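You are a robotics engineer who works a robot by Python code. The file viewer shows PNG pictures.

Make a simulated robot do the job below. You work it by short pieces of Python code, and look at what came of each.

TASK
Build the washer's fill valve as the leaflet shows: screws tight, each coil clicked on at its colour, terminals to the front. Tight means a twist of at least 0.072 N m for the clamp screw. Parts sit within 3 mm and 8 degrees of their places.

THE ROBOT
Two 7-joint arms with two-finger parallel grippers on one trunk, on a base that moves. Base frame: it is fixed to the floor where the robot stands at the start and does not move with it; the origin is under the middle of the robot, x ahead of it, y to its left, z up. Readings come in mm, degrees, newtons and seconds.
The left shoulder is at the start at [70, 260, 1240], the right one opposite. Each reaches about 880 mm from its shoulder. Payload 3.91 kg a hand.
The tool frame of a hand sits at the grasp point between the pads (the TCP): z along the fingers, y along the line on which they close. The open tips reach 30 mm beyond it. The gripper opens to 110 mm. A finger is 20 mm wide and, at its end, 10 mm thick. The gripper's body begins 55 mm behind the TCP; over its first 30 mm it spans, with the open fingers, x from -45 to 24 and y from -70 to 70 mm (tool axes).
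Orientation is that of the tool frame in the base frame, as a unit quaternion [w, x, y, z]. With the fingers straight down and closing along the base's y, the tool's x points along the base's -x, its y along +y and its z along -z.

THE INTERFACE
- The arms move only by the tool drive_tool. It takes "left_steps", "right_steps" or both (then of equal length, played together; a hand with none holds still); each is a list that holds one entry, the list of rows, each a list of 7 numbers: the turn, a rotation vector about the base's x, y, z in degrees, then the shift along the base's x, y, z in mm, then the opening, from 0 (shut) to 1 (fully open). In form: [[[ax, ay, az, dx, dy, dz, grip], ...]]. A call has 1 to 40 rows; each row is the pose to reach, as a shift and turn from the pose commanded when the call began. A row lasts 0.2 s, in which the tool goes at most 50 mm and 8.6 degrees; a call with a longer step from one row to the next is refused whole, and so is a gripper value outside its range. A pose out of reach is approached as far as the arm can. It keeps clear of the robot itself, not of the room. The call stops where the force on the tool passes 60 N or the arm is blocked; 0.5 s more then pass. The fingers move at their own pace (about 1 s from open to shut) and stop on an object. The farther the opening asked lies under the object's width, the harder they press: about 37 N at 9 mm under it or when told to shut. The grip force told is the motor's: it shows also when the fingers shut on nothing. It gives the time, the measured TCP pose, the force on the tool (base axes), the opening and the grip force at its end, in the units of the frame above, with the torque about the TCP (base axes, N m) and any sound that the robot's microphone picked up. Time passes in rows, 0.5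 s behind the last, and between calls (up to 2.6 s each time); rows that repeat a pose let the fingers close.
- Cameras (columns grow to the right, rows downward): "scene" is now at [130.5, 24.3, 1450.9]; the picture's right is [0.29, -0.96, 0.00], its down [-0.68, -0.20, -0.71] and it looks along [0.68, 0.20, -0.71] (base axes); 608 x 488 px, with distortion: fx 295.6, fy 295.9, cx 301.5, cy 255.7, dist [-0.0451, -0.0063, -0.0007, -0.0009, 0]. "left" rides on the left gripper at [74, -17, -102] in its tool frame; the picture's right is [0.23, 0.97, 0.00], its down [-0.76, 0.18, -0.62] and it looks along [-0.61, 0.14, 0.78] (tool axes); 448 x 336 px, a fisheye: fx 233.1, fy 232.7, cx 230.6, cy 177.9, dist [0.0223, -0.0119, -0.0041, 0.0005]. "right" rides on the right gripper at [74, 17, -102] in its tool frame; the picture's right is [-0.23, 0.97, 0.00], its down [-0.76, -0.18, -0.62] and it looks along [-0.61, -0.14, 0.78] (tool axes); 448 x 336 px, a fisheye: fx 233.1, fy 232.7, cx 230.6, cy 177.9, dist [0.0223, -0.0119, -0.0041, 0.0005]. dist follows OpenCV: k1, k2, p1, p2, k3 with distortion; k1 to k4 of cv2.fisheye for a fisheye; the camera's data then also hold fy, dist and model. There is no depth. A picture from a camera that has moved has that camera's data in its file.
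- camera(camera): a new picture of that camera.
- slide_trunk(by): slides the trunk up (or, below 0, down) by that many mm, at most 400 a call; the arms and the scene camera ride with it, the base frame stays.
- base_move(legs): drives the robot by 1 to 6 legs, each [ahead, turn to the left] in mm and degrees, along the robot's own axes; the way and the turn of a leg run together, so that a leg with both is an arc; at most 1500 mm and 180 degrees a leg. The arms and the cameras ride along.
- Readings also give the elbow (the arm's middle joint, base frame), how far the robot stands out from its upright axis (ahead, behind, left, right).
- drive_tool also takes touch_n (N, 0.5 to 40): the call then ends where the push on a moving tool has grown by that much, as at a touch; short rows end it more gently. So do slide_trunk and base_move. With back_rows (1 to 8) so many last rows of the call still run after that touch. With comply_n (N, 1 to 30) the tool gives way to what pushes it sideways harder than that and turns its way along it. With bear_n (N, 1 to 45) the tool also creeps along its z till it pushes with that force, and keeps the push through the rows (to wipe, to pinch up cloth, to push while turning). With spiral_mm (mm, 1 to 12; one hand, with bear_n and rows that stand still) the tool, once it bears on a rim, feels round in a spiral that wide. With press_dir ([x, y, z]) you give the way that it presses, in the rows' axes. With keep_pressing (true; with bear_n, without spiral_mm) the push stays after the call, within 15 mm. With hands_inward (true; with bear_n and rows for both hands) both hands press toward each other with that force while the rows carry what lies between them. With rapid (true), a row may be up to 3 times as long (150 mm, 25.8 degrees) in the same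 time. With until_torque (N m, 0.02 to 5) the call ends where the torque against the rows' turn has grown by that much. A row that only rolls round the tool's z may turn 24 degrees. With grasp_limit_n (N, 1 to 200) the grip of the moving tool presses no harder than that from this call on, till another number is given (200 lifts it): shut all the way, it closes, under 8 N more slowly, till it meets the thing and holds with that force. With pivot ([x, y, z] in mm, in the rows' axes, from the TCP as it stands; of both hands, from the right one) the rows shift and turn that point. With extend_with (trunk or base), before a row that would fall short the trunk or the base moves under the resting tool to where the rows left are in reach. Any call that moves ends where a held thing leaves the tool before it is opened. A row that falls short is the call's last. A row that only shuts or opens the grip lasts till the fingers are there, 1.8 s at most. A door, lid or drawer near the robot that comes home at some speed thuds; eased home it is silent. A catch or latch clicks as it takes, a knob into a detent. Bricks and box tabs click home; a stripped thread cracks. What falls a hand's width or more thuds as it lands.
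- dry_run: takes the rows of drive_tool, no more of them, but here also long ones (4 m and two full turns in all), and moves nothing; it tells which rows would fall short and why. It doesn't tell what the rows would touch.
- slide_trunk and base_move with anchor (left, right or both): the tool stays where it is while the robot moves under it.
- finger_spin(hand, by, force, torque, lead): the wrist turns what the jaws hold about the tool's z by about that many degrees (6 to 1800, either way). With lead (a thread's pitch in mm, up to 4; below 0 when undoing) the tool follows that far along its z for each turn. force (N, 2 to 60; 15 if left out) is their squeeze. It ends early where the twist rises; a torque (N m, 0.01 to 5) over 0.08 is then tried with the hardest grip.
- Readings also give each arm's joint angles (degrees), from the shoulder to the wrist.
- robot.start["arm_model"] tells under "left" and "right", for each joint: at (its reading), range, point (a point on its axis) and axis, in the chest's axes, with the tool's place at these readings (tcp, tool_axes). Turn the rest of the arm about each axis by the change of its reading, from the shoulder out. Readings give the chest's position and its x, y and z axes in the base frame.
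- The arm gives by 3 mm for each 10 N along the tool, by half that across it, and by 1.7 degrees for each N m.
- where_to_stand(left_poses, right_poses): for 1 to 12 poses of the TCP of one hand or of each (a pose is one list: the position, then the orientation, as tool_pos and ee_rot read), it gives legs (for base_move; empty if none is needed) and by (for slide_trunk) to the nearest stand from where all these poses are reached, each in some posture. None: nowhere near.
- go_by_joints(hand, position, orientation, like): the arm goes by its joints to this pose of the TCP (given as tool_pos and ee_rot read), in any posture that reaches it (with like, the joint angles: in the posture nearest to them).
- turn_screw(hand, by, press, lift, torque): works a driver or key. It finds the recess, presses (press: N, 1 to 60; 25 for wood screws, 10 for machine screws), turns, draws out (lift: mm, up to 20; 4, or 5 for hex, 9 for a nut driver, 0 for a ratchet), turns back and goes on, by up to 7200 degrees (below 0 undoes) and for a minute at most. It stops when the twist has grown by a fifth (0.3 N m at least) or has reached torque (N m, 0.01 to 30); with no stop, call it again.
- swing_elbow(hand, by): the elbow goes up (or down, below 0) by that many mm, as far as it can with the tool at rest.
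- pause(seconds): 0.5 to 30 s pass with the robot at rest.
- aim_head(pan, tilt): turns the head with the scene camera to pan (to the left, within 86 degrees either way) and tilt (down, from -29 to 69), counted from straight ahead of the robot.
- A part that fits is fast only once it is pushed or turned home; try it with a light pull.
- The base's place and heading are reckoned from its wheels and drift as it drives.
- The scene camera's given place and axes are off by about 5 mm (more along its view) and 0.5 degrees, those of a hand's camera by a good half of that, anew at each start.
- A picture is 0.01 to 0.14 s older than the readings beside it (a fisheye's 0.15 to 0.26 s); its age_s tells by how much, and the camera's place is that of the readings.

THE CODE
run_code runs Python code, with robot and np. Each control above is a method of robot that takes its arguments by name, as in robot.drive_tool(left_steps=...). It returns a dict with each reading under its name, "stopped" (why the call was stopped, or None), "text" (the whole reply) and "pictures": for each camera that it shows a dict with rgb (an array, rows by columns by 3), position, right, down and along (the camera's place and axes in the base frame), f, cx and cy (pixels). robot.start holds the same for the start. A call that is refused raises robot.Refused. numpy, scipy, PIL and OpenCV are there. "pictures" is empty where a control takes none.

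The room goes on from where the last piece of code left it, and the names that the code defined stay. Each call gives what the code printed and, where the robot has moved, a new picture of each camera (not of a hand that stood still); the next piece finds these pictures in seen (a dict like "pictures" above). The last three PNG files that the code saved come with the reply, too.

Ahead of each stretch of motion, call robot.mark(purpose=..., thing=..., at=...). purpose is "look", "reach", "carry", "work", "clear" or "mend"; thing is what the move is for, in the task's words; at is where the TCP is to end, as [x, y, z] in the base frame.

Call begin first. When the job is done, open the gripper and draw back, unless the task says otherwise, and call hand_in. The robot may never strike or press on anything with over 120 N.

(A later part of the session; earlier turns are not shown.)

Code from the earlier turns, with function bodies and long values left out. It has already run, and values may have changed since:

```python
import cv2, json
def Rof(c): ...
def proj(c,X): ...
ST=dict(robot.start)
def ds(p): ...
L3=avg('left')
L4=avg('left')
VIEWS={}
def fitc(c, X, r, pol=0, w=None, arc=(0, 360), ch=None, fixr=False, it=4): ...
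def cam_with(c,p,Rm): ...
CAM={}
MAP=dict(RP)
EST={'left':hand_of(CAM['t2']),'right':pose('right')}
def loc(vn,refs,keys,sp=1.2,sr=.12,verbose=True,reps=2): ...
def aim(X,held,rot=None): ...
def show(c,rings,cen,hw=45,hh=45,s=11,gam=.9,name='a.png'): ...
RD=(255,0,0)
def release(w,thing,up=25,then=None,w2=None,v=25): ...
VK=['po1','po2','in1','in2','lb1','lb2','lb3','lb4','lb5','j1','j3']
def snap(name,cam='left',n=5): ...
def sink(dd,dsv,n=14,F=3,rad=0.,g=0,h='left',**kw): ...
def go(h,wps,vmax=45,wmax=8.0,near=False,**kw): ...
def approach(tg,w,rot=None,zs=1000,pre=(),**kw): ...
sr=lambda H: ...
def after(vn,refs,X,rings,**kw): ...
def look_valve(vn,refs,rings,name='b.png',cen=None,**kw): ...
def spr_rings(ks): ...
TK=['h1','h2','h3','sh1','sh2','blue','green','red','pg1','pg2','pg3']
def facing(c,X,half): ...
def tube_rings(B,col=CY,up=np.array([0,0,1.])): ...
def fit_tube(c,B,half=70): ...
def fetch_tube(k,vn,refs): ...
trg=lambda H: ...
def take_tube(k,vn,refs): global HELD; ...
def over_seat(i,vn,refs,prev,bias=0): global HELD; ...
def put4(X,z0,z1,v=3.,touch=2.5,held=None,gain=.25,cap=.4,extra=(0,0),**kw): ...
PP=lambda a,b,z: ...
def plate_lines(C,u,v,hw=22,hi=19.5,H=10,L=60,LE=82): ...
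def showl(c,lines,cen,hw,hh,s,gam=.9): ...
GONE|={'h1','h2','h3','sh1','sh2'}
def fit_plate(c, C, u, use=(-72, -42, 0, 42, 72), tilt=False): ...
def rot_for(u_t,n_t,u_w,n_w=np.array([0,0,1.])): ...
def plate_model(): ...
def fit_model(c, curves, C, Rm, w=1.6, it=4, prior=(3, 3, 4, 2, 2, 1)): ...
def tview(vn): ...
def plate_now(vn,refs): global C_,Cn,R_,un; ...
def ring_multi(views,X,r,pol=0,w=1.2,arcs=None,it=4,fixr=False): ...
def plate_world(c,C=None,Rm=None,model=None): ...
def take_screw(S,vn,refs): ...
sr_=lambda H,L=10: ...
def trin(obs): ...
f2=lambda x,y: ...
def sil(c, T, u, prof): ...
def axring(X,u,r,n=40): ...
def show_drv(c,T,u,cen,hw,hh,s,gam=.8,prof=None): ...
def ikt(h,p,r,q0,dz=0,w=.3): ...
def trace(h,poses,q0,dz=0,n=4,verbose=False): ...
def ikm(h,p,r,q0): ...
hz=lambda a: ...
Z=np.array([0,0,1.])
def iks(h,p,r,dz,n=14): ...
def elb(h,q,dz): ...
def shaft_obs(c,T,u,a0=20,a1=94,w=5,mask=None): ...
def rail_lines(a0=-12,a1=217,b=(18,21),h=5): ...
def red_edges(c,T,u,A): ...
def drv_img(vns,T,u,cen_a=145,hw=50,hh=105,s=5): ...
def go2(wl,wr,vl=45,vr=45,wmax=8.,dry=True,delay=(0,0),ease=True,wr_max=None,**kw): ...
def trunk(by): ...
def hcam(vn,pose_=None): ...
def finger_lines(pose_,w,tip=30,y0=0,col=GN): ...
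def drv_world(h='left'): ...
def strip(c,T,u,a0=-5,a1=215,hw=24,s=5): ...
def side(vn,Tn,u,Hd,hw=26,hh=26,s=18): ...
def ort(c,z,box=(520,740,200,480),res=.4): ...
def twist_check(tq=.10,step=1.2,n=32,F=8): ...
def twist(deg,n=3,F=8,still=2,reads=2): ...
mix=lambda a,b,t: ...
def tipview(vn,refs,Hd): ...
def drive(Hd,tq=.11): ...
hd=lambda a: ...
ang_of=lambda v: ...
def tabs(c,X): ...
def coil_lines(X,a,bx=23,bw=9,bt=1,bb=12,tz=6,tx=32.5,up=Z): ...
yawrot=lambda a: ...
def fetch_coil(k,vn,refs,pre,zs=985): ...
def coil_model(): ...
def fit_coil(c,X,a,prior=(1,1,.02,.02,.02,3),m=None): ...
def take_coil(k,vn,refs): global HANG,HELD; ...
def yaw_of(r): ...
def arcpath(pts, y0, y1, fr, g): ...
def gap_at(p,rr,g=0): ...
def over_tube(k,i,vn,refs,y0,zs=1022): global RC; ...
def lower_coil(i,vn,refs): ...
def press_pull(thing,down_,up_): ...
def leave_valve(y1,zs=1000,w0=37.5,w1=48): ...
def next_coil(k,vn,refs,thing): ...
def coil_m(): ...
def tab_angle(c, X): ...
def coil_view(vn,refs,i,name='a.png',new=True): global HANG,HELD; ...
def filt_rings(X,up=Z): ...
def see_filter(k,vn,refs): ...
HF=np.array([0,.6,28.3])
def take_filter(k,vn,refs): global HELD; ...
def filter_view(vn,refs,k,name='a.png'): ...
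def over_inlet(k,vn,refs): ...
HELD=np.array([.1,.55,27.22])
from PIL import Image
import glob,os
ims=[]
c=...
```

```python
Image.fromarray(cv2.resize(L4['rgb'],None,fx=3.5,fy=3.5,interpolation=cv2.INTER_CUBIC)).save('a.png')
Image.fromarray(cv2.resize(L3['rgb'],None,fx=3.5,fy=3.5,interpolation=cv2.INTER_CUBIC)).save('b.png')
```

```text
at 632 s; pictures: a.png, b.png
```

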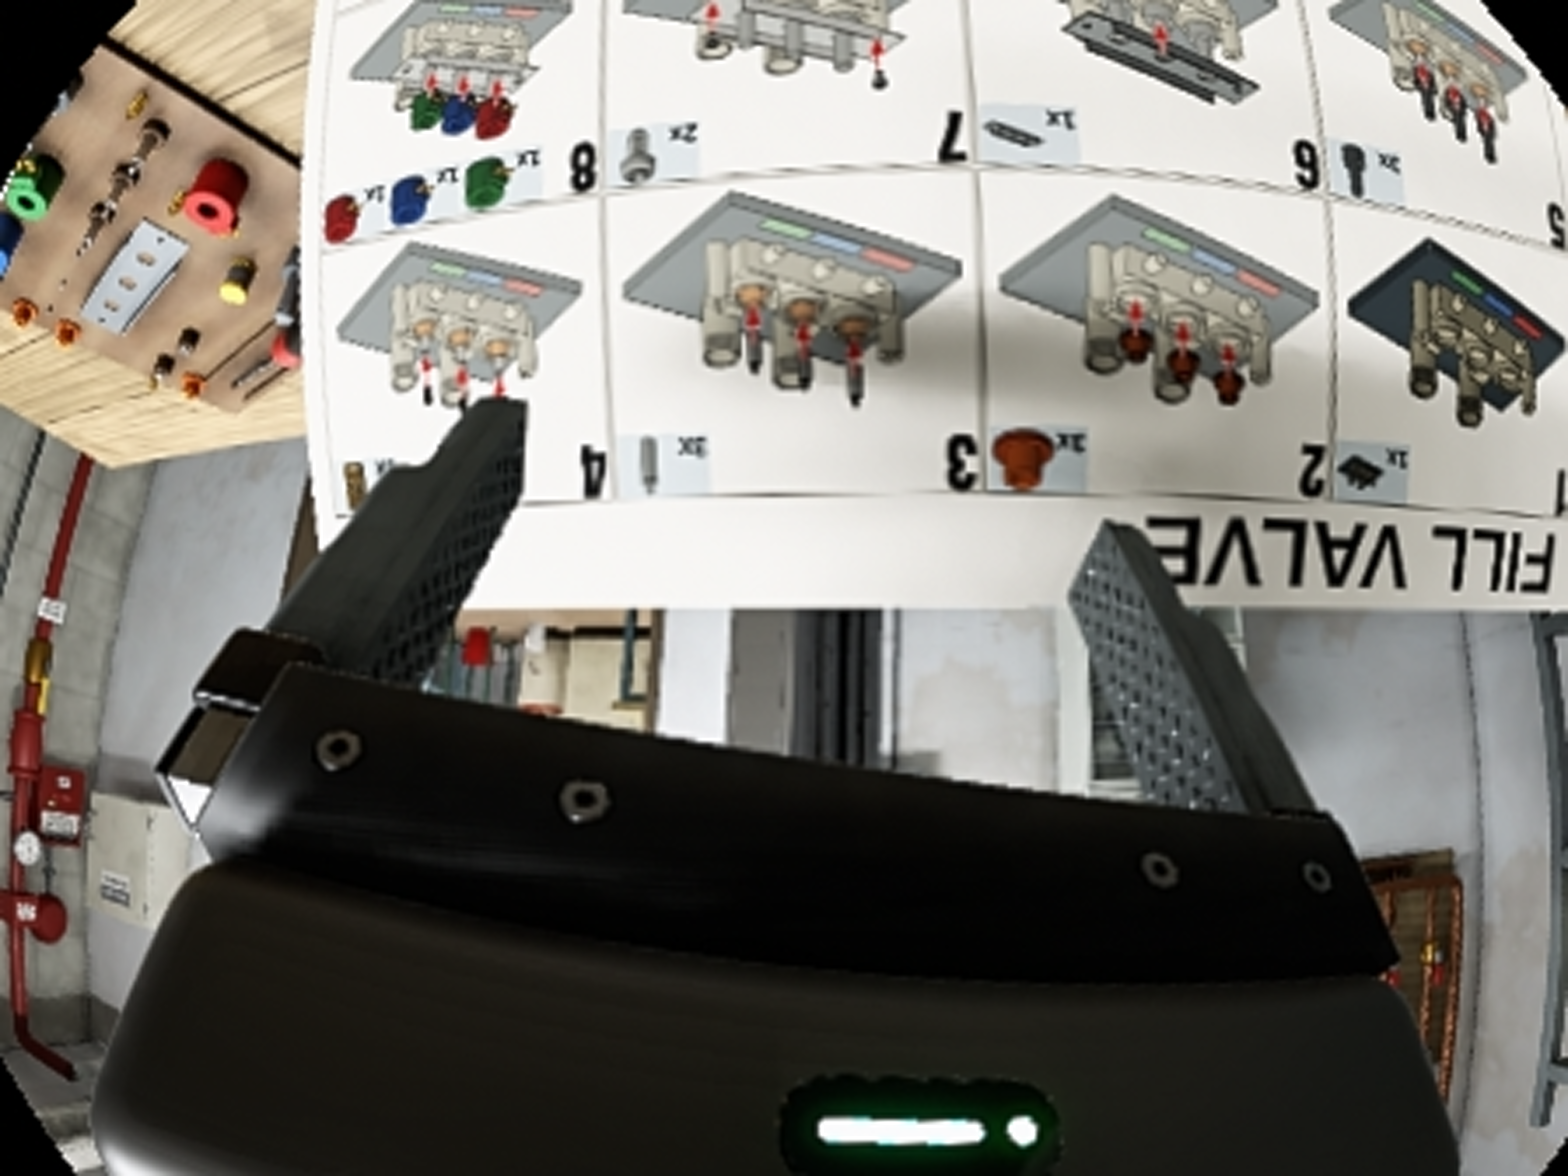

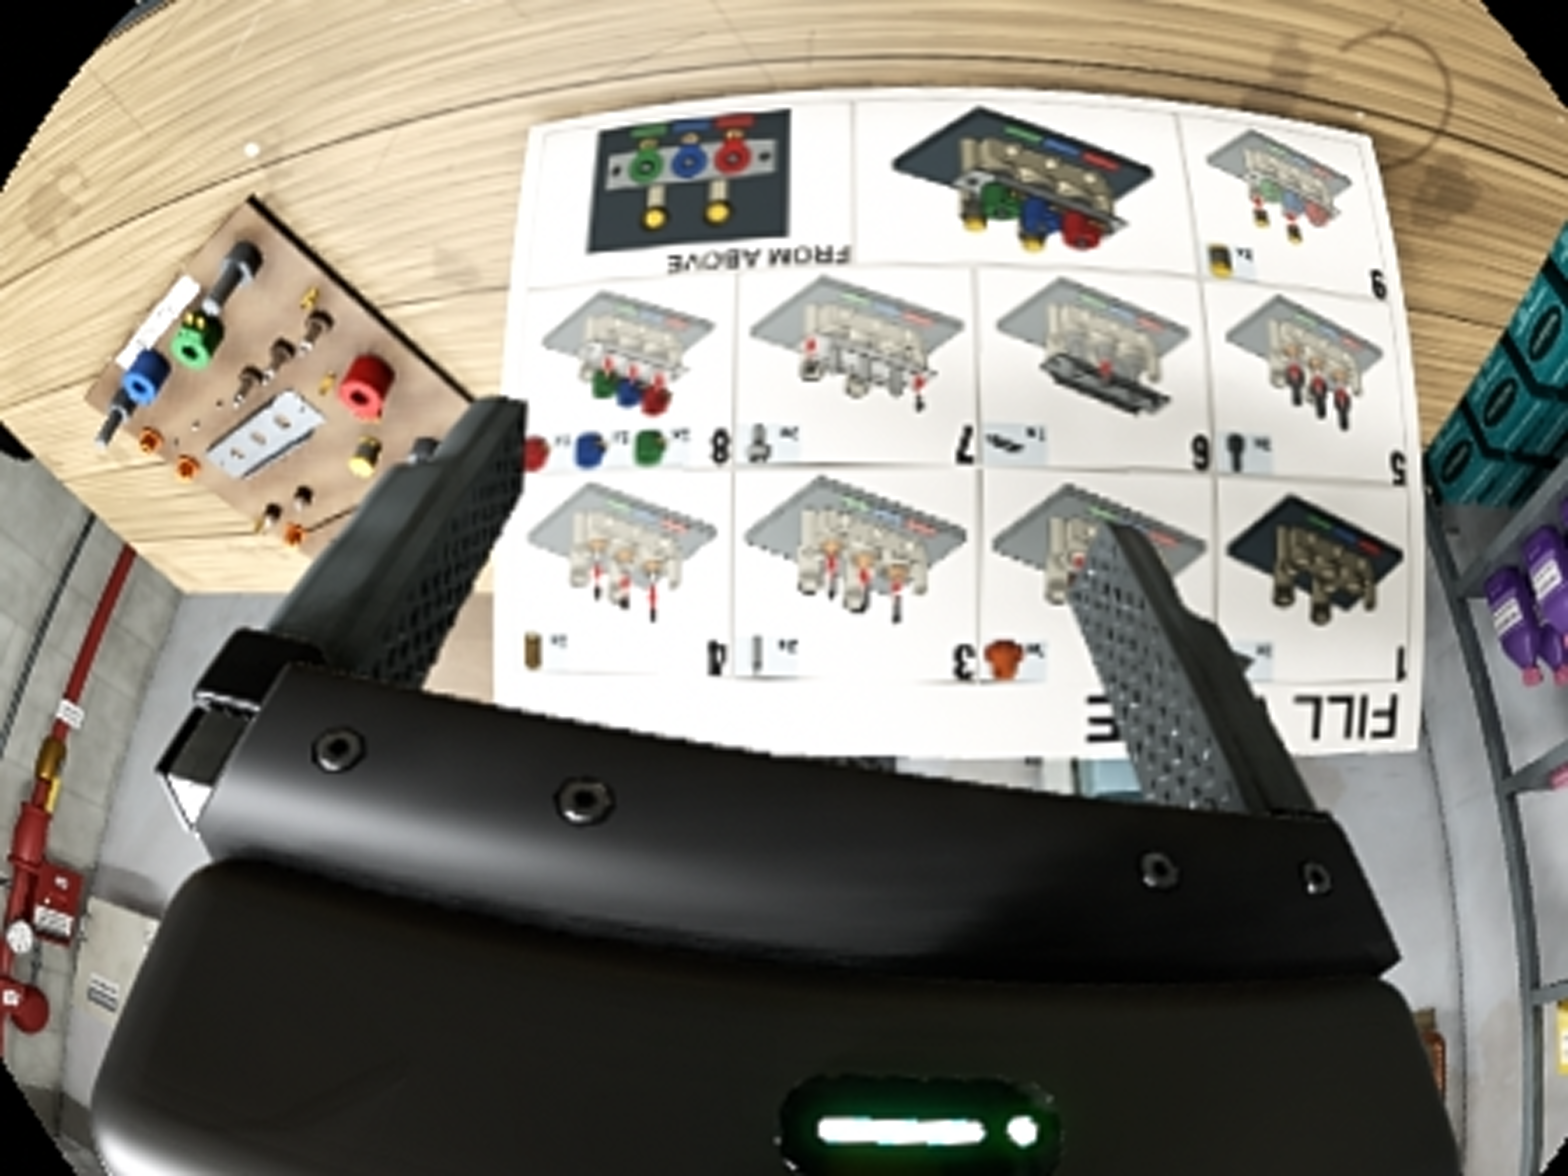

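```python
print(ST['left_force'],ST['left_mean force'],ds(EST['left'][0]),ds(np.array(ST['left_tool_pos'])))
p,r_=EST['left']; P0=p.copy(); Z0=ST['left_tool_pos'][2]
robot.mark(purpose='work',thing='filter',at=list(p))
go('left',[(p+1.6*Z,r_,0)],vmax=1.0,hold=3,ease=False); print('pull',ST['left_mean force'],ST['left_tool_pos'][2]-Z0)
X=filter_view('f2c',['v0','v14','v42','v45','f0'],'in2')
```

```text
[-0.1, 0.8, 10.6] [-0.38, 0.79, 9.86] [590.58 375.06 958.42] [589.74 374.85 957.8 ]
left t=633.2 read [589.79 374.98 957.8 ] est [590.58 375.06 960.02] rot [ 0.1  0.2 -0.4] F [ 0.  -0.8  7.6] T [0.02, 0.05, 0.02] open 18.2 gf 22.0 stop: 
pull [-0.04, 0.41, 7.41] 0.0
f2c dpos [ 0.72 -0.34 -0.56] drot [-0.08 -0.03  0.05] sd [0.3  0.2  0.31] patches [29, 21, 29, 25, 29] res {'in1': [0.3, -0.1]}
   hand [590.61 375.14 958.43] [-0.13  0.1  -0.21] est was [590.58 375.06 960.02] read [589.79 374.98 957.8 ]
cap in tool [ 1.69 -0.27 27.21] [ 0.2   0.63 27.22] 0.25 bottom offset [ -0.05  -0.47 -12.36]
at 633 s; pictures: scene, a.png
```

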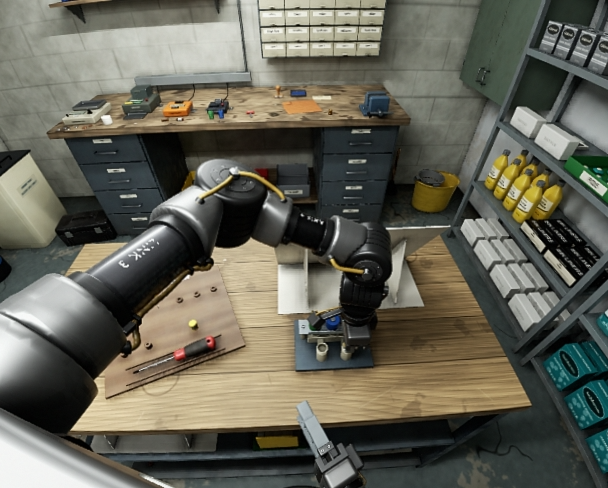

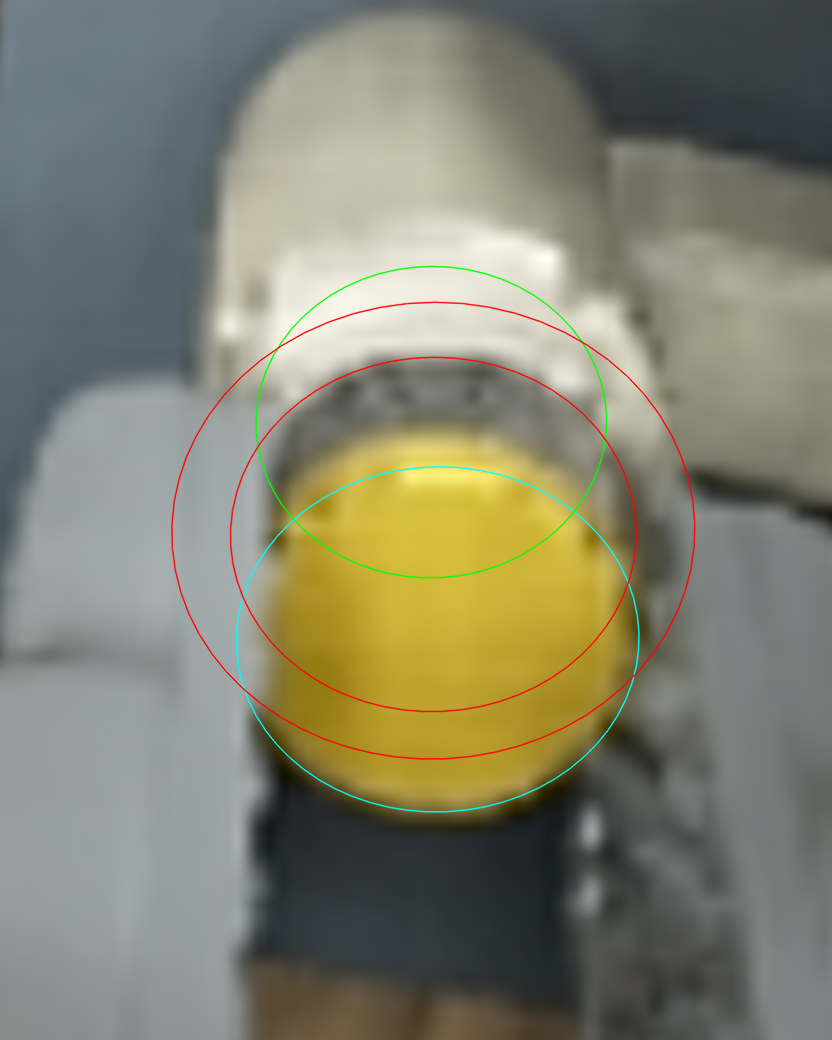

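```python
p,r_=EST['left']
go('left',[(p+5.5*Z,r_,0)],vmax=1.4,hold=3,ease=False); print('pull',ST['left_mean force'],ST['left_tool_pos'][2]-Z0)
X=filter_view('f2d',['v0','v14','v42','v45','f0'],'in2')
```

```text
left t=634.7 read [590.8  375.42 959.7 ] est [590.61 375.14 963.93] rot [ 0.1  0.2 -0.4] F [-0.7  0.1 -0.9] T [0.02, -0.04, 0.01] open 18.2 gf 21.5 stop: 
pull [-0.01, -0.34, 0.22] 1.900000000000091
f2d dpos [-1.78 -0.47 -0.01] drot [-0.09 -0.1   0.03] sd [0.3  0.2  0.31] patches [28, 21, 28, 24, 32] res {'in1': [0.2, -0.1]}
   hand [590.98 375.16 960.51] [-0.19 -0.04 -0.22] est was [590.61 375.14 963.93] read [590.8  375.42 959.7 ]
cap in tool [ 1.68 -0.29 27.22] [ 0.2   0.62 27.22] 0.25 bottom offset [  0.19  -0.4  -10.28]
at 635 s; pictures: scene, a.png
```

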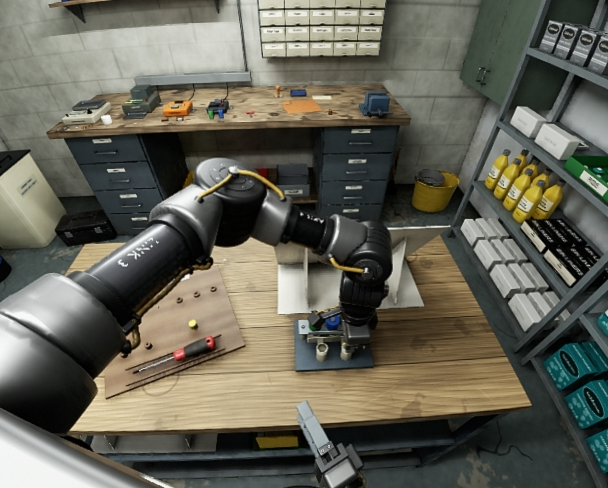

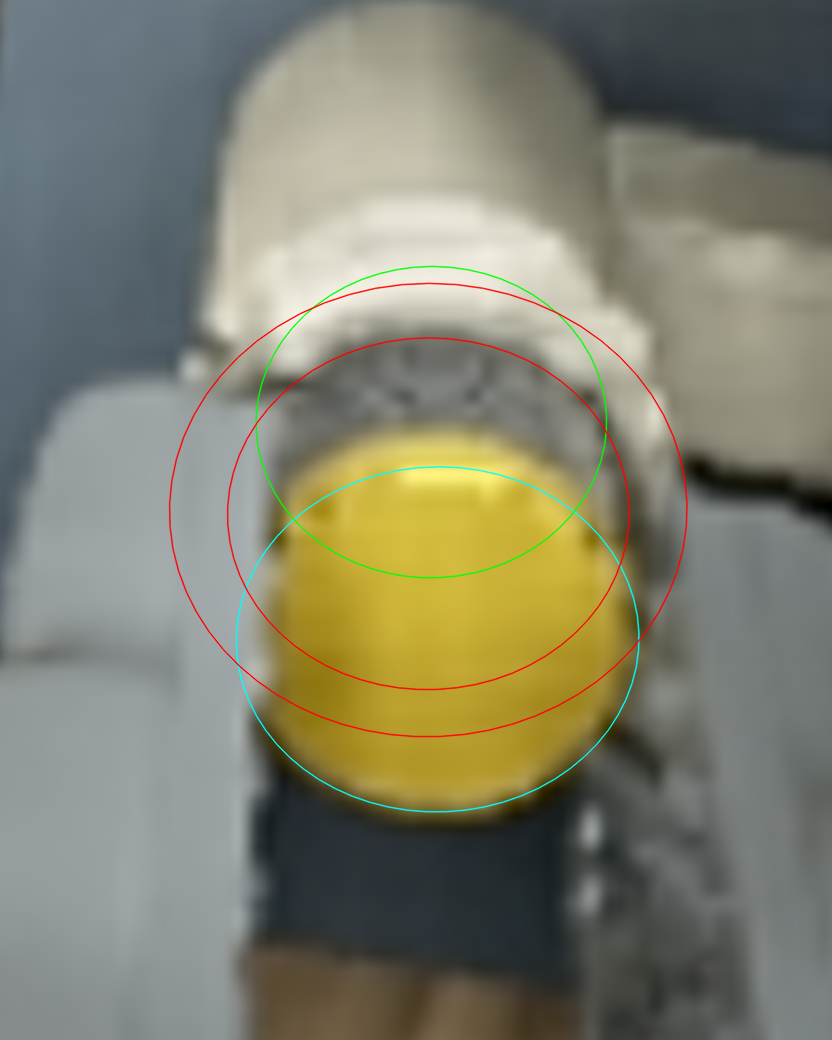

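```python
ST['heard']=None
p,r_=EST['left']; robot.mark(purpose='work',thing='filter',at=list(p-2*Z))
r=sink(-.2,.3,n=7,F=24); print(r['text'])
X=filter_view('f2e',['v0','v14','v42','v45','f0'],'in2')
```

```text
sink t=636.5 [590.12 375.23 953.6 ] F [ 0.9 -0.9 20.3] open 18.3 None
time: 636.5
left_tool_pos: [690.8, -108.8, 953.6]
left_ee_rot: [0.004, 0.551, 0.834, 0.003]
left_force: [0.5, 1.2, 20.3]
left_mean force: [1.55, 1.81, 18.24]
left_ft_torque: [0.06, 0.0, 0.02]
left_opening: 18.3
left_grip_force: 22.6
left_joint angles: [83.8, 0.5, -111.4, 84.3, -68.1, -4.5, 102.8]
left_elbow: [633.6, 100.3, 1307.3]
right_tool_pos: [477.7, -86.6, 1007.6]
right_ee_rot: [0.246, 0.245, 0.662, 0.664]
right_force: [0.9, 0.0, -0.7]
right_mean force: [0.03, 0.15, 0.06]
right_ft_torque: [0.0, 0.02, 0.02]
right_opening: 52.2
right_grip_force: 0.1
right_joint angles: [-2.8, 19.8, -82.2, 118.5, 38.1, -6.5, 84.7]
right_elbow: [291.6, -524.3, 994.7]
left joints allow a turn about the tool's z of: [290.0, -70.0]
trunk travel left (down, up): [-871.0, 69.0]
robot x, y, heading: [207.4, -167.0, 4.5]
stands out: [547.0, 284.0, 326.0, 421.0]
chest position: [206.6, -169.6, 1360.7]
chest axes: [[0.997, 0.0777, 0.0015], [-0.0777, 0.997, -0.0002], [-0.0015, 0.0, 1.0]]
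head pan, tilt: [16.7, 45.0]
f2e dpos [-0.88  0.08 -0.32] drot [ 0.01 -0.05  0.09] sd [0.29 0.19 0.31] patches [29, 21, 25, 25, 29] res {'in1': [0.2, -0.0]}
   hand [590.61 375.66 954.28] [-0.23  0.35 -0.18] est was [590.12 375.23 953.6 ] read [590.12 375.23 953.6 ]
cap in tool [ 0.19  0.48 27.22] [-2.14  1.09 27.23] 0.28 bottom offset [  0.18   0.15 -16.5 ]
at 637 s; pictures: scene, left, a.png
```

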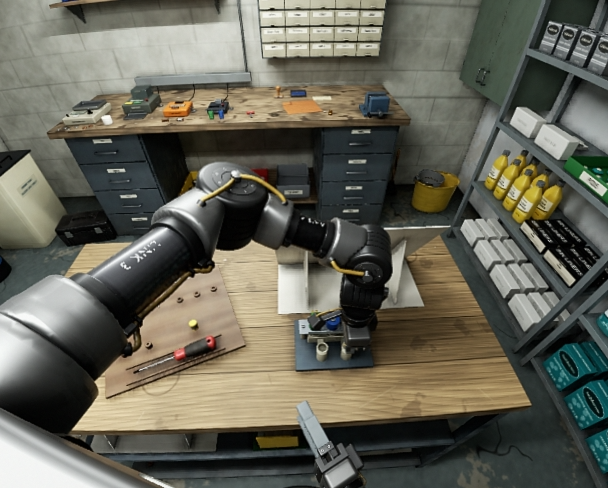

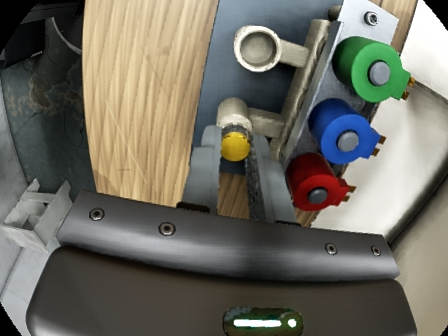

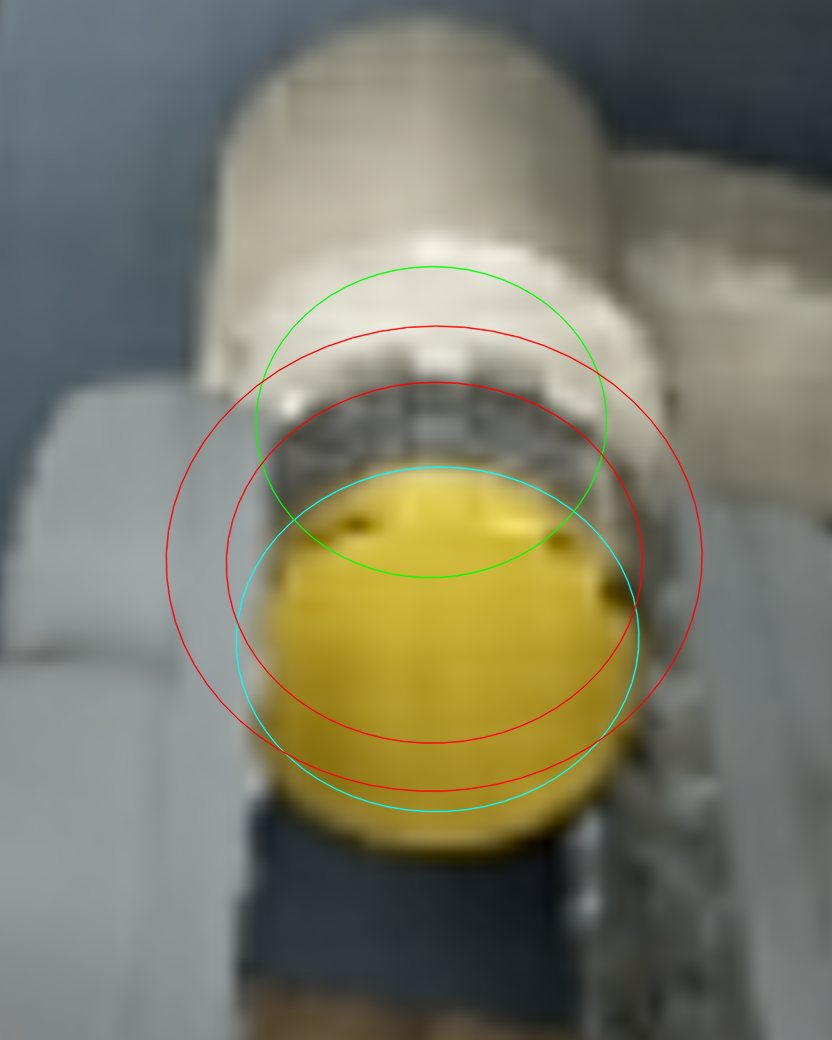

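```python
HELD=np.array([.1,.55,23.1]); X=filter_view('f2e',['v0','v14','v42','v45','f0'],'in2')
p,r_=EST['left']; Z0=ST['left_tool_pos'][2]
robot.mark(purpose='work',thing='filter',at=list(p))
go('left',[(p+11.5*Z,r_,0)],vmax=2.3,hold=3,ease=False); print('pull',ST['left_mean force'],ST['left_tool_pos'][2]-Z0)
X=filter_view('f2f',['v0','v14','v42','v45','f0'],'in2','b.png')
```

```text
f2e dpos [-0.88  0.07 -0.32] drot [ 0.01 -0.05  0.09] sd [0.29 0.19 0.31] patches [29, 21, 25, 25, 29] res {'in1': [0.2, -0.0]}
   hand [590.61 375.66 954.28] [-0.24  0.36 -0.18] est was [590.61 375.66 954.28] read [590.12 375.23 953.6 ]
cap in tool [-0.36  0.53 23.1 ] [ 0.65  0.43 23.1 ] 0.37 bottom offset [  0.15   0.13 -12.38]
left t=638.2 read [591.01 375.18 955.5 ] est [591.01 375.18 955.5 ] rot [ 0.1  0.4 -0.3] F [-0.   0.9 -0.3] T [0.01, 0.05, 0.01] open 18.2 gf 21.8 stop: 
pull [-0.05, 0.15, -0.09] 1.8999999999999773
f2f dpos [-0.56 -0.27 -0.03] drot [-0.1  -0.07 -0.01] sd [0.3  0.2  0.31] patches [29, 21, 25, 25, 29] res {'in1': [0.2, -0.1]}
   hand [590.67 375.84 956.23] [-0.13  0.04 -0.23] est was [591.01 375.18 955.5 ] read [591.01 375.18 955.5 ]
cap in tool [ 1.9  -0.18 23.1 ] [ 0.41  0.37 23.1 ] 0.34 bottom offset [ -0.05   0.22 -10.43]
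at 638 s; pictures: scene, a.png, b.png
```

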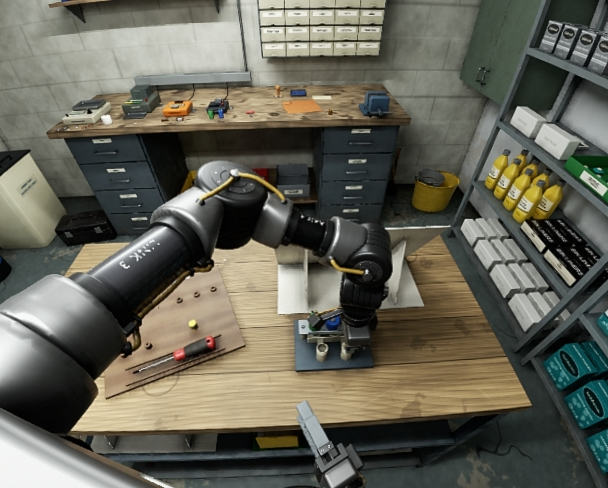

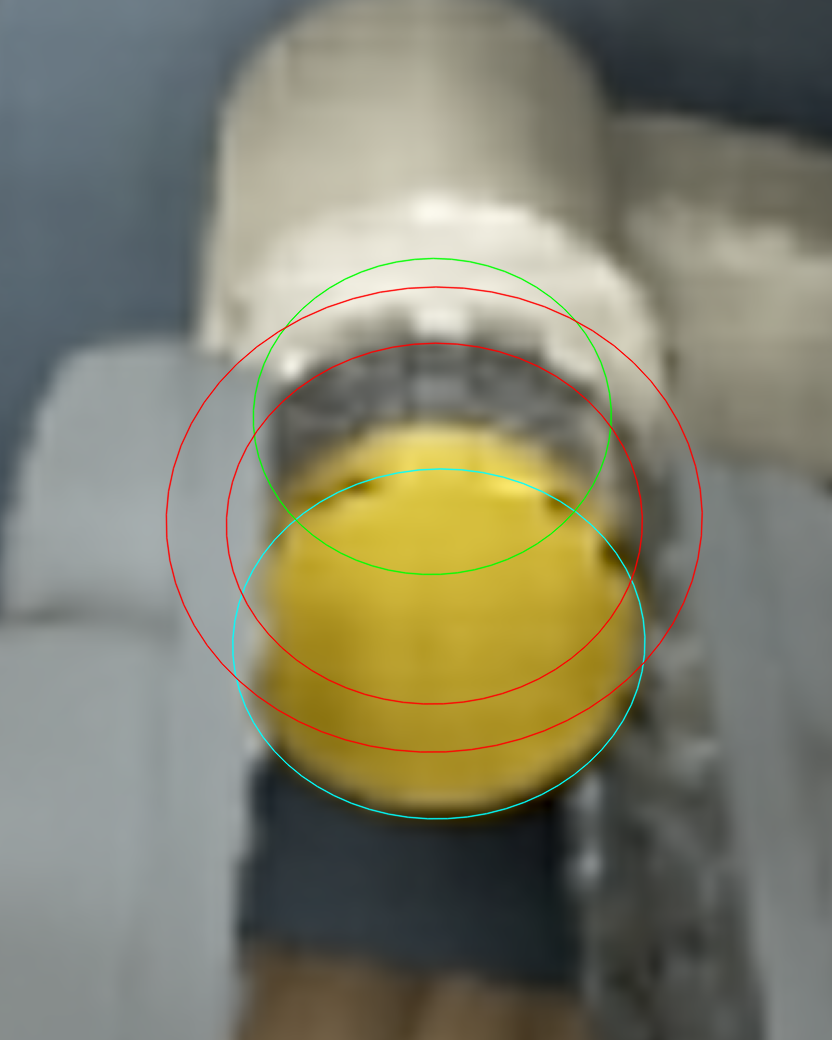

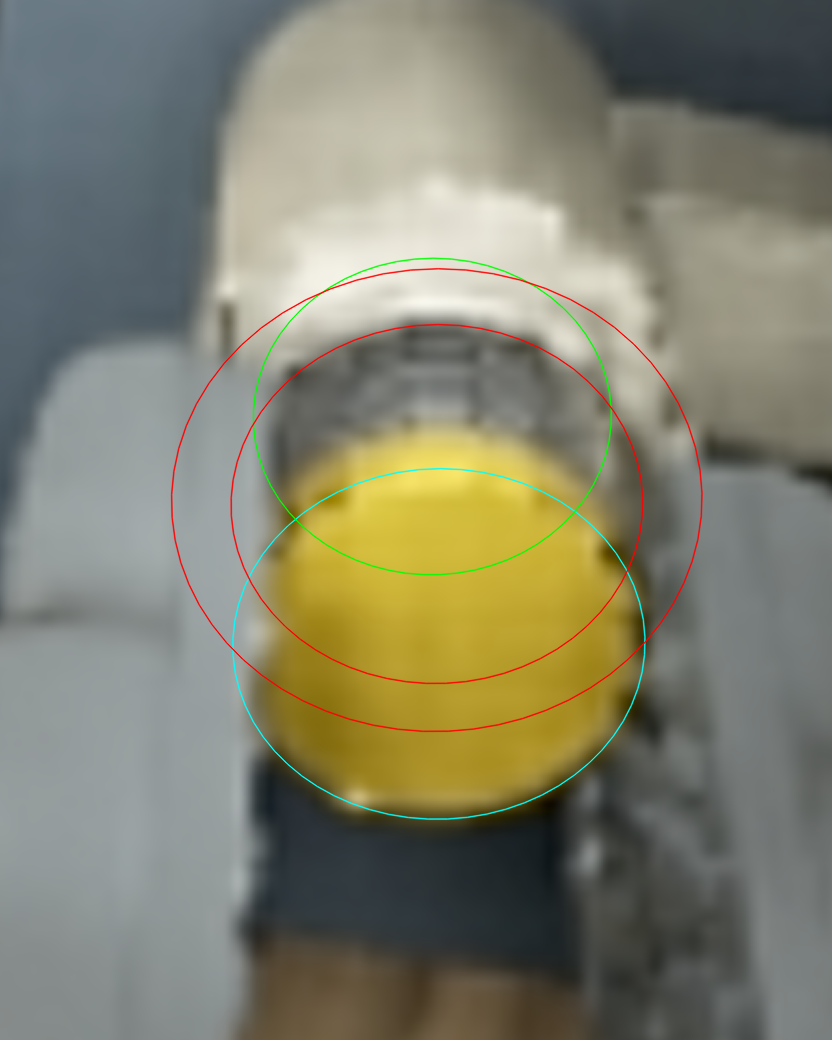

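```python
p,r_=EST['left']; robot.mark(purpose='carry',thing='filter',at=list(p-2.3*Z))
go('left',[(p-2.8*Z,r_,0)],vmax=1.5,hold=1,ease=False)
release(30,'filter',up=42)
snap('f2g'); c=loc('f2g',['v0','v14','v42','v45','f0'],[q for q in VK if q[:2]!='po'])
X=MAP['in2']+11.65*Z; Y,rr,e,n=fitc(c,X,9.8,-1,w=1.4,arc=(20,160),fixr=True); print(ds(Y-X),e)
show(c,filt_rings(X)+[(MAP['in2'],10.55,RD)],X-12*Z,hw=32,hh=36,s=13,gam=.8)
print(GONE,TK,VK)
```

```text
left t=638.9 read [590.11 375.77 952.5 ] est [590.67 375.84 953.43] rot [ 0.1  0.4 -0.3] F [ 0.4 -0.2 -0.5] T [0.03, -0.01, -0.04] open 18.2 gf 21.7 stop: 
left t=640.6 read [590.6  374.89 995.1 ] est [590.67 375.84 995.43] rot [ 0.1  0.4 -0.3] F [ 0.6 -1.3  0.6] T [0.0, -0.03, 0.02] open 30.3 gf 0.1 stop: 
f2g dpos [-0.74  0.21 -1.27] drot [ 0.   -0.04  0.03] sd [0.31 0.27 0.3 ] patches [28, 21, 24, 24, 31] res {'in1': [0.2, 0.0]}
   hand [590.75 374.97 995.24] [-0.16  0.03 -0.22] est was [590.67 375.84 995.43] read [590.6  374.89 995.1 ]
[-0.66 -0.33  0.  ] 0.14555867578313936
{'h2', 'orB', 'orC', 'red', 'h3', 'blue', 'orA', 'sh2', 'green', 'sh1', 'h1'} ['h1', 'h2', 'h3', 'sh1', 'sh2', 'blue', 'green', 'red', 'pg1', 'pg2', 'pg3'] ['po1', 'po2', 'in1', 'in2', 'lb1', 'lb2', 'lb3', 'lb4', 'lb5', 'j1', 'j3']
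at 641 s; pictures: scene, left, a.png
```

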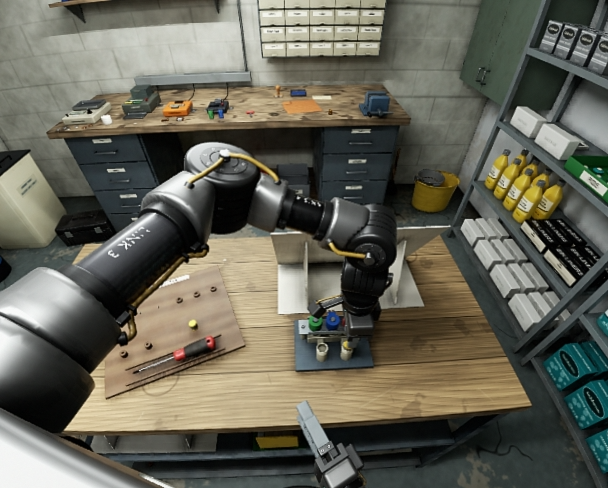

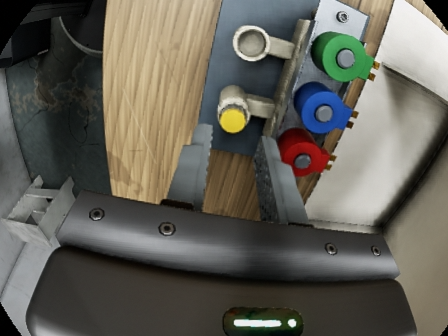

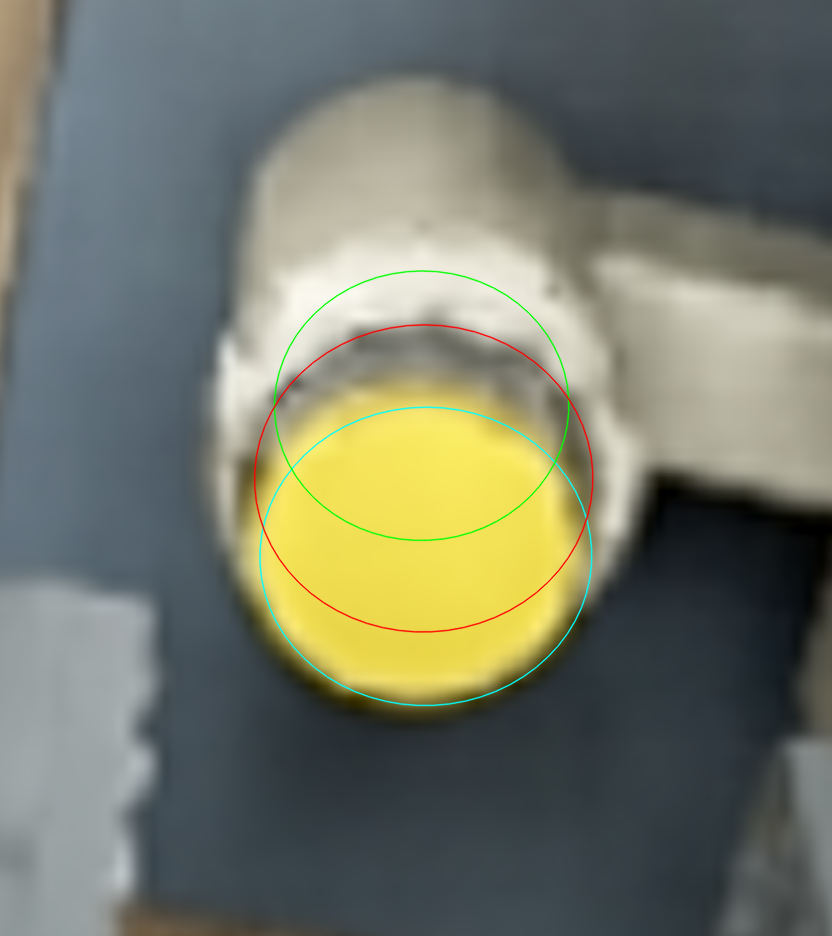

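```python
robot.mark(purpose='reach',thing='filter',at=list(aim(MAP['yel1'],HF)))
approach(aim(MAP['yel1']+20*Z,HF),34,zs=1000)
MAP['yel1']=see_filter('yel1','t50',['t22','t16','t34','t48']); print(ds(MAP['yel1']))
```

```text
left t=644.1 read [690.78 -16.52 938.7 ] est [691.94 -17.34 938.  ] rot [ 0.1  0.1 -0.1] F [-0.2 -0.2  0.2] T [-0.03, 0.03, -0.02] open 33.3 gf 0.0 stop: 
t50 dpos [-1.04  0.08 -0.5 ] drot [ 0.07 -0.01 -0.  ] sd [0.15 0.18 0.09] patches [48, 29, 34, 36] res {}
   hand [691.45 -17.2  938.87] [0.12 0.12 0.  ] est was [691.94 -17.34 938.  ] read [690.78 -16.52 938.7 ]
cap [-0.06  0.01  0.  ] 9.53 0.36
[692.48 -17.33 889.7 ]
at 644 s; pictures: scene, left, a.png
```

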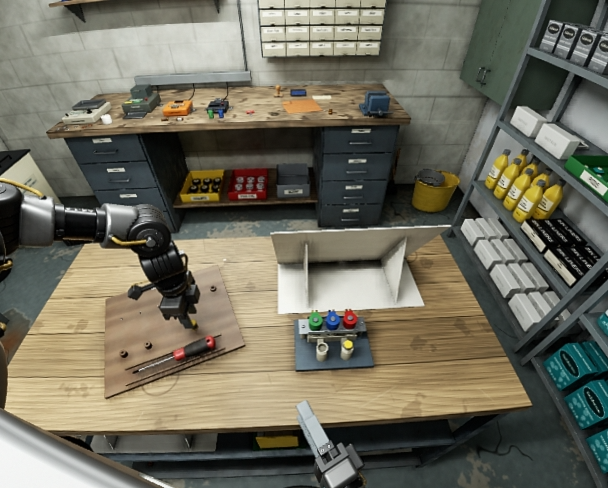

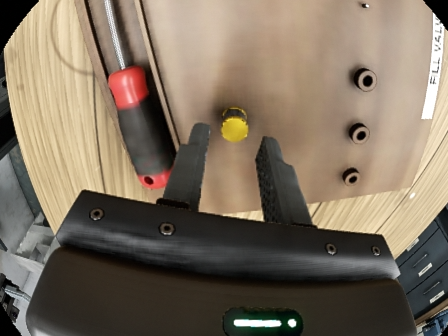

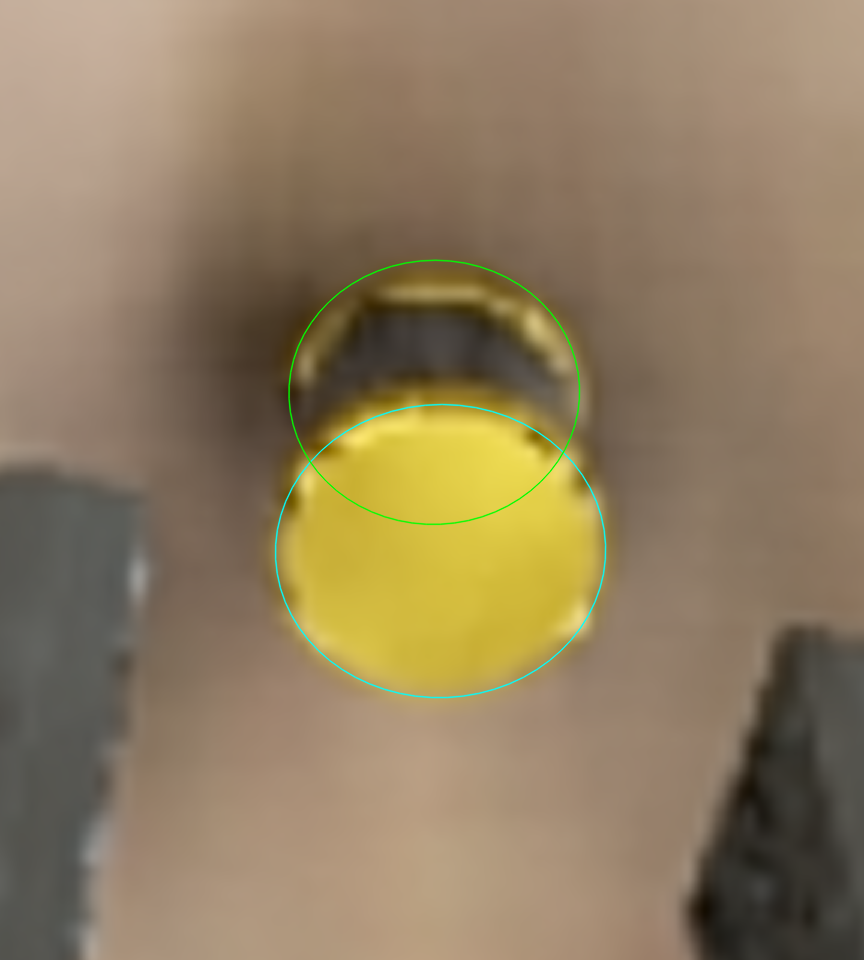

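```python
take_filter('yel1','t51',['t22','t16','t34','t48','t50'])
VK2=VK; VK=[k for k in VK if k!='in2']
over_inlet('in1','f3',['v0','v14','v42','v45','f0'])
```

```text
left t=646.6 read [691.16 -16.14 917.1 ] est [691.88 -17.33 918.  ] rot [0.2 0.1 0. ] F [-0.5  0.4 -0.4] T [-0.01, -0.01, -0.01] open 18.0 gf 22.4 stop: 
t51 dpos [-0.37  0.43 -0.07] drot [ 0.04 -0.03  0.03] sd [0.28 0.25 0.18] patches [36, 18, 30, 22, 40] res {}
   hand [692.06 -17.43 917.36] [0.07 0.1  0.01] est was [691.88 -17.33 918.  ] read [691.16 -16.14 917.1 ]
held [-0.13  0.38 27.67]
left t=650.4 read [590.43 315.83 979.5 ] est [590.53 315.32 979.23] rot [-0.2 -0.  -0.2] F [-0.3  0.7 -0.6] T [0.0, 0.02, -0.02] open 18.0 gf 22.1 stop: 
f3 dpos [-1.44  0.35  1.13] drot [-0.03  0.1  -0.09] sd [0.25 0.27 0.05] patches [36, 33, 36, 37, 24] res {'j1': [1.9, 0.1]}
   hand [590.35 316.35 980.79] [-0.28 -0.01  0.07] est was [590.53 315.32 979.23] read [590.43 315.83 979.5 ]
cap in tool [ 1.4   0.09 27.66] [-0.2   0.12 27.67] 0.13 bottom offset [-0.19  1.28  9.56]
at 650 s; pictures: scene, left, a.png
```

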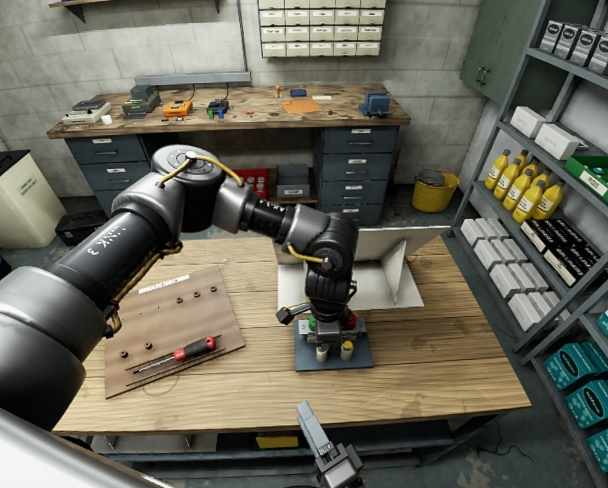

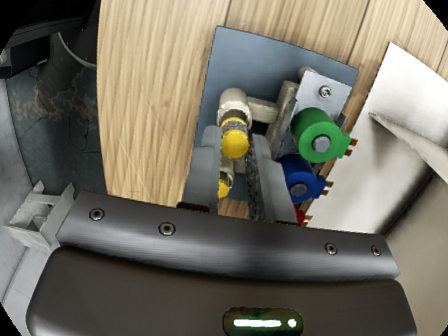

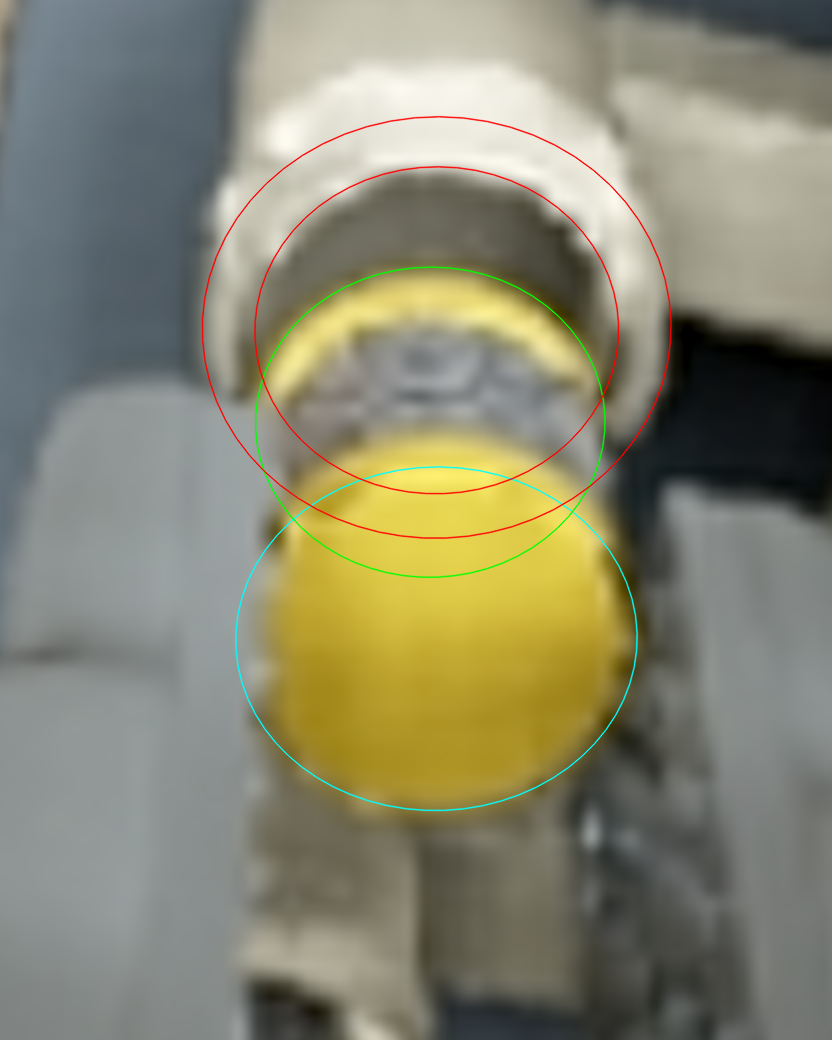

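```python
VK=[k for k in VK if k not in('j1','j3')]
X=filter_view('f3',['v0','v14','v42','v45','f0','f2g'],'in1')
c=CAM['f3']
for arc in [(200,340),(215,325)]:
    print([ (ds(q[0]-MAP['in1']),round(q[1],2),round(q[2],2)) for q in [fitc(c,MAP['in1'],10.55,s,w=1.0,arc=arc,fixr=True) for s in (1,-1)]])
```

```text
f3 dpos [-1.45  0.28  1.14] drot [-0.04  0.11 -0.09] sd [0.25 0.27 0.05] patches [36, 33, 36, 37, 24, 24] res {}
   hand [590.34 316.3  980.81] [-0.29 -0.01  0.08] est was [590.35 316.35 980.79] read [590.43 315.83 979.5 ]
cap in tool [ 1.39  0.1  27.66] [-0.18  0.12 27.67] 0.13 bottom offset [-0.2   1.25  9.58]
[(array([0.04, 0.23, 0.  ]), 10.55, 0.15), (array([-0.3 , -1.62,  0.  ]), 10.55, 0.35)]
[(array([0.08, 0.19, 0.  ]), 10.55, 0.13), (array([-2.62,  0.75,  0.  ]), 10.55, 0.24)]
at 650 s; pictures: a.png
```

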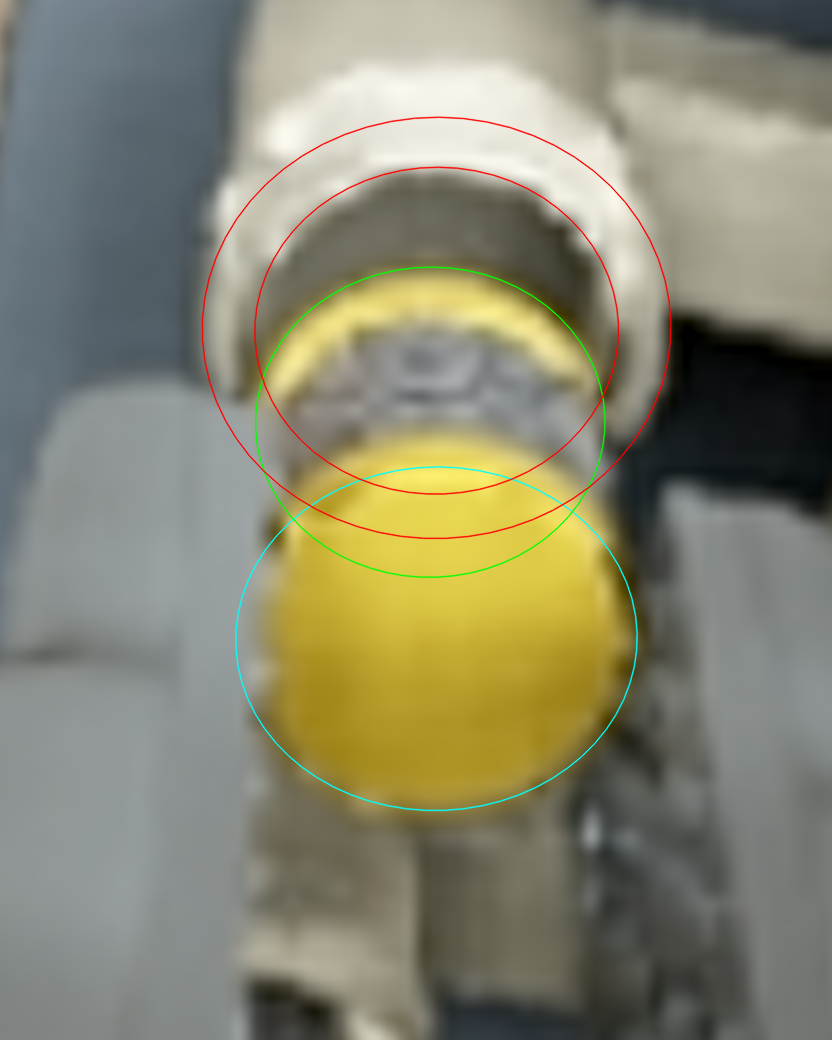

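```python
put4(MAP['in1']+24*Z,5,-17,v=2.8,touch=3,gain=.2)
X=filter_view('f4',['v0','v14','v42','v45','f0','f3'],'in1')
```

```text
correct by [ 0.16 -0.9 ]
left t=652.9 read [590.48 314.21 957.4 ] est [590.48 314.21 957.4 ] rot [-0.2 -0.  -0.2] F [0.8 0.2 0.4] T [0.02, -0.02, -0.01] open 18.0 gf 21.9 stop: stopped in row 10 (left hand): the force on the tool changed by as much as 
f4 dpos [-0.15  0.39 -0.51] drot [-0.01 -0.01  0.02] sd [0.23 0.24 0.04] patches [34, 34, 34, 34, 18, 39] res {}
   hand [590.22 314.98 958.1 ] [-0.25 -0.03  0.06] est was [590.48 314.21 957.4 ] read [590.48 314.21 957.4 ]
cap in tool [ 1.45  0.16 27.66] [-0.16  0.51 27.67] 0.11 bottom offset [ -0.33  -0.11 -13.13]
at 653 s; pictures: scene, left, a.png
```

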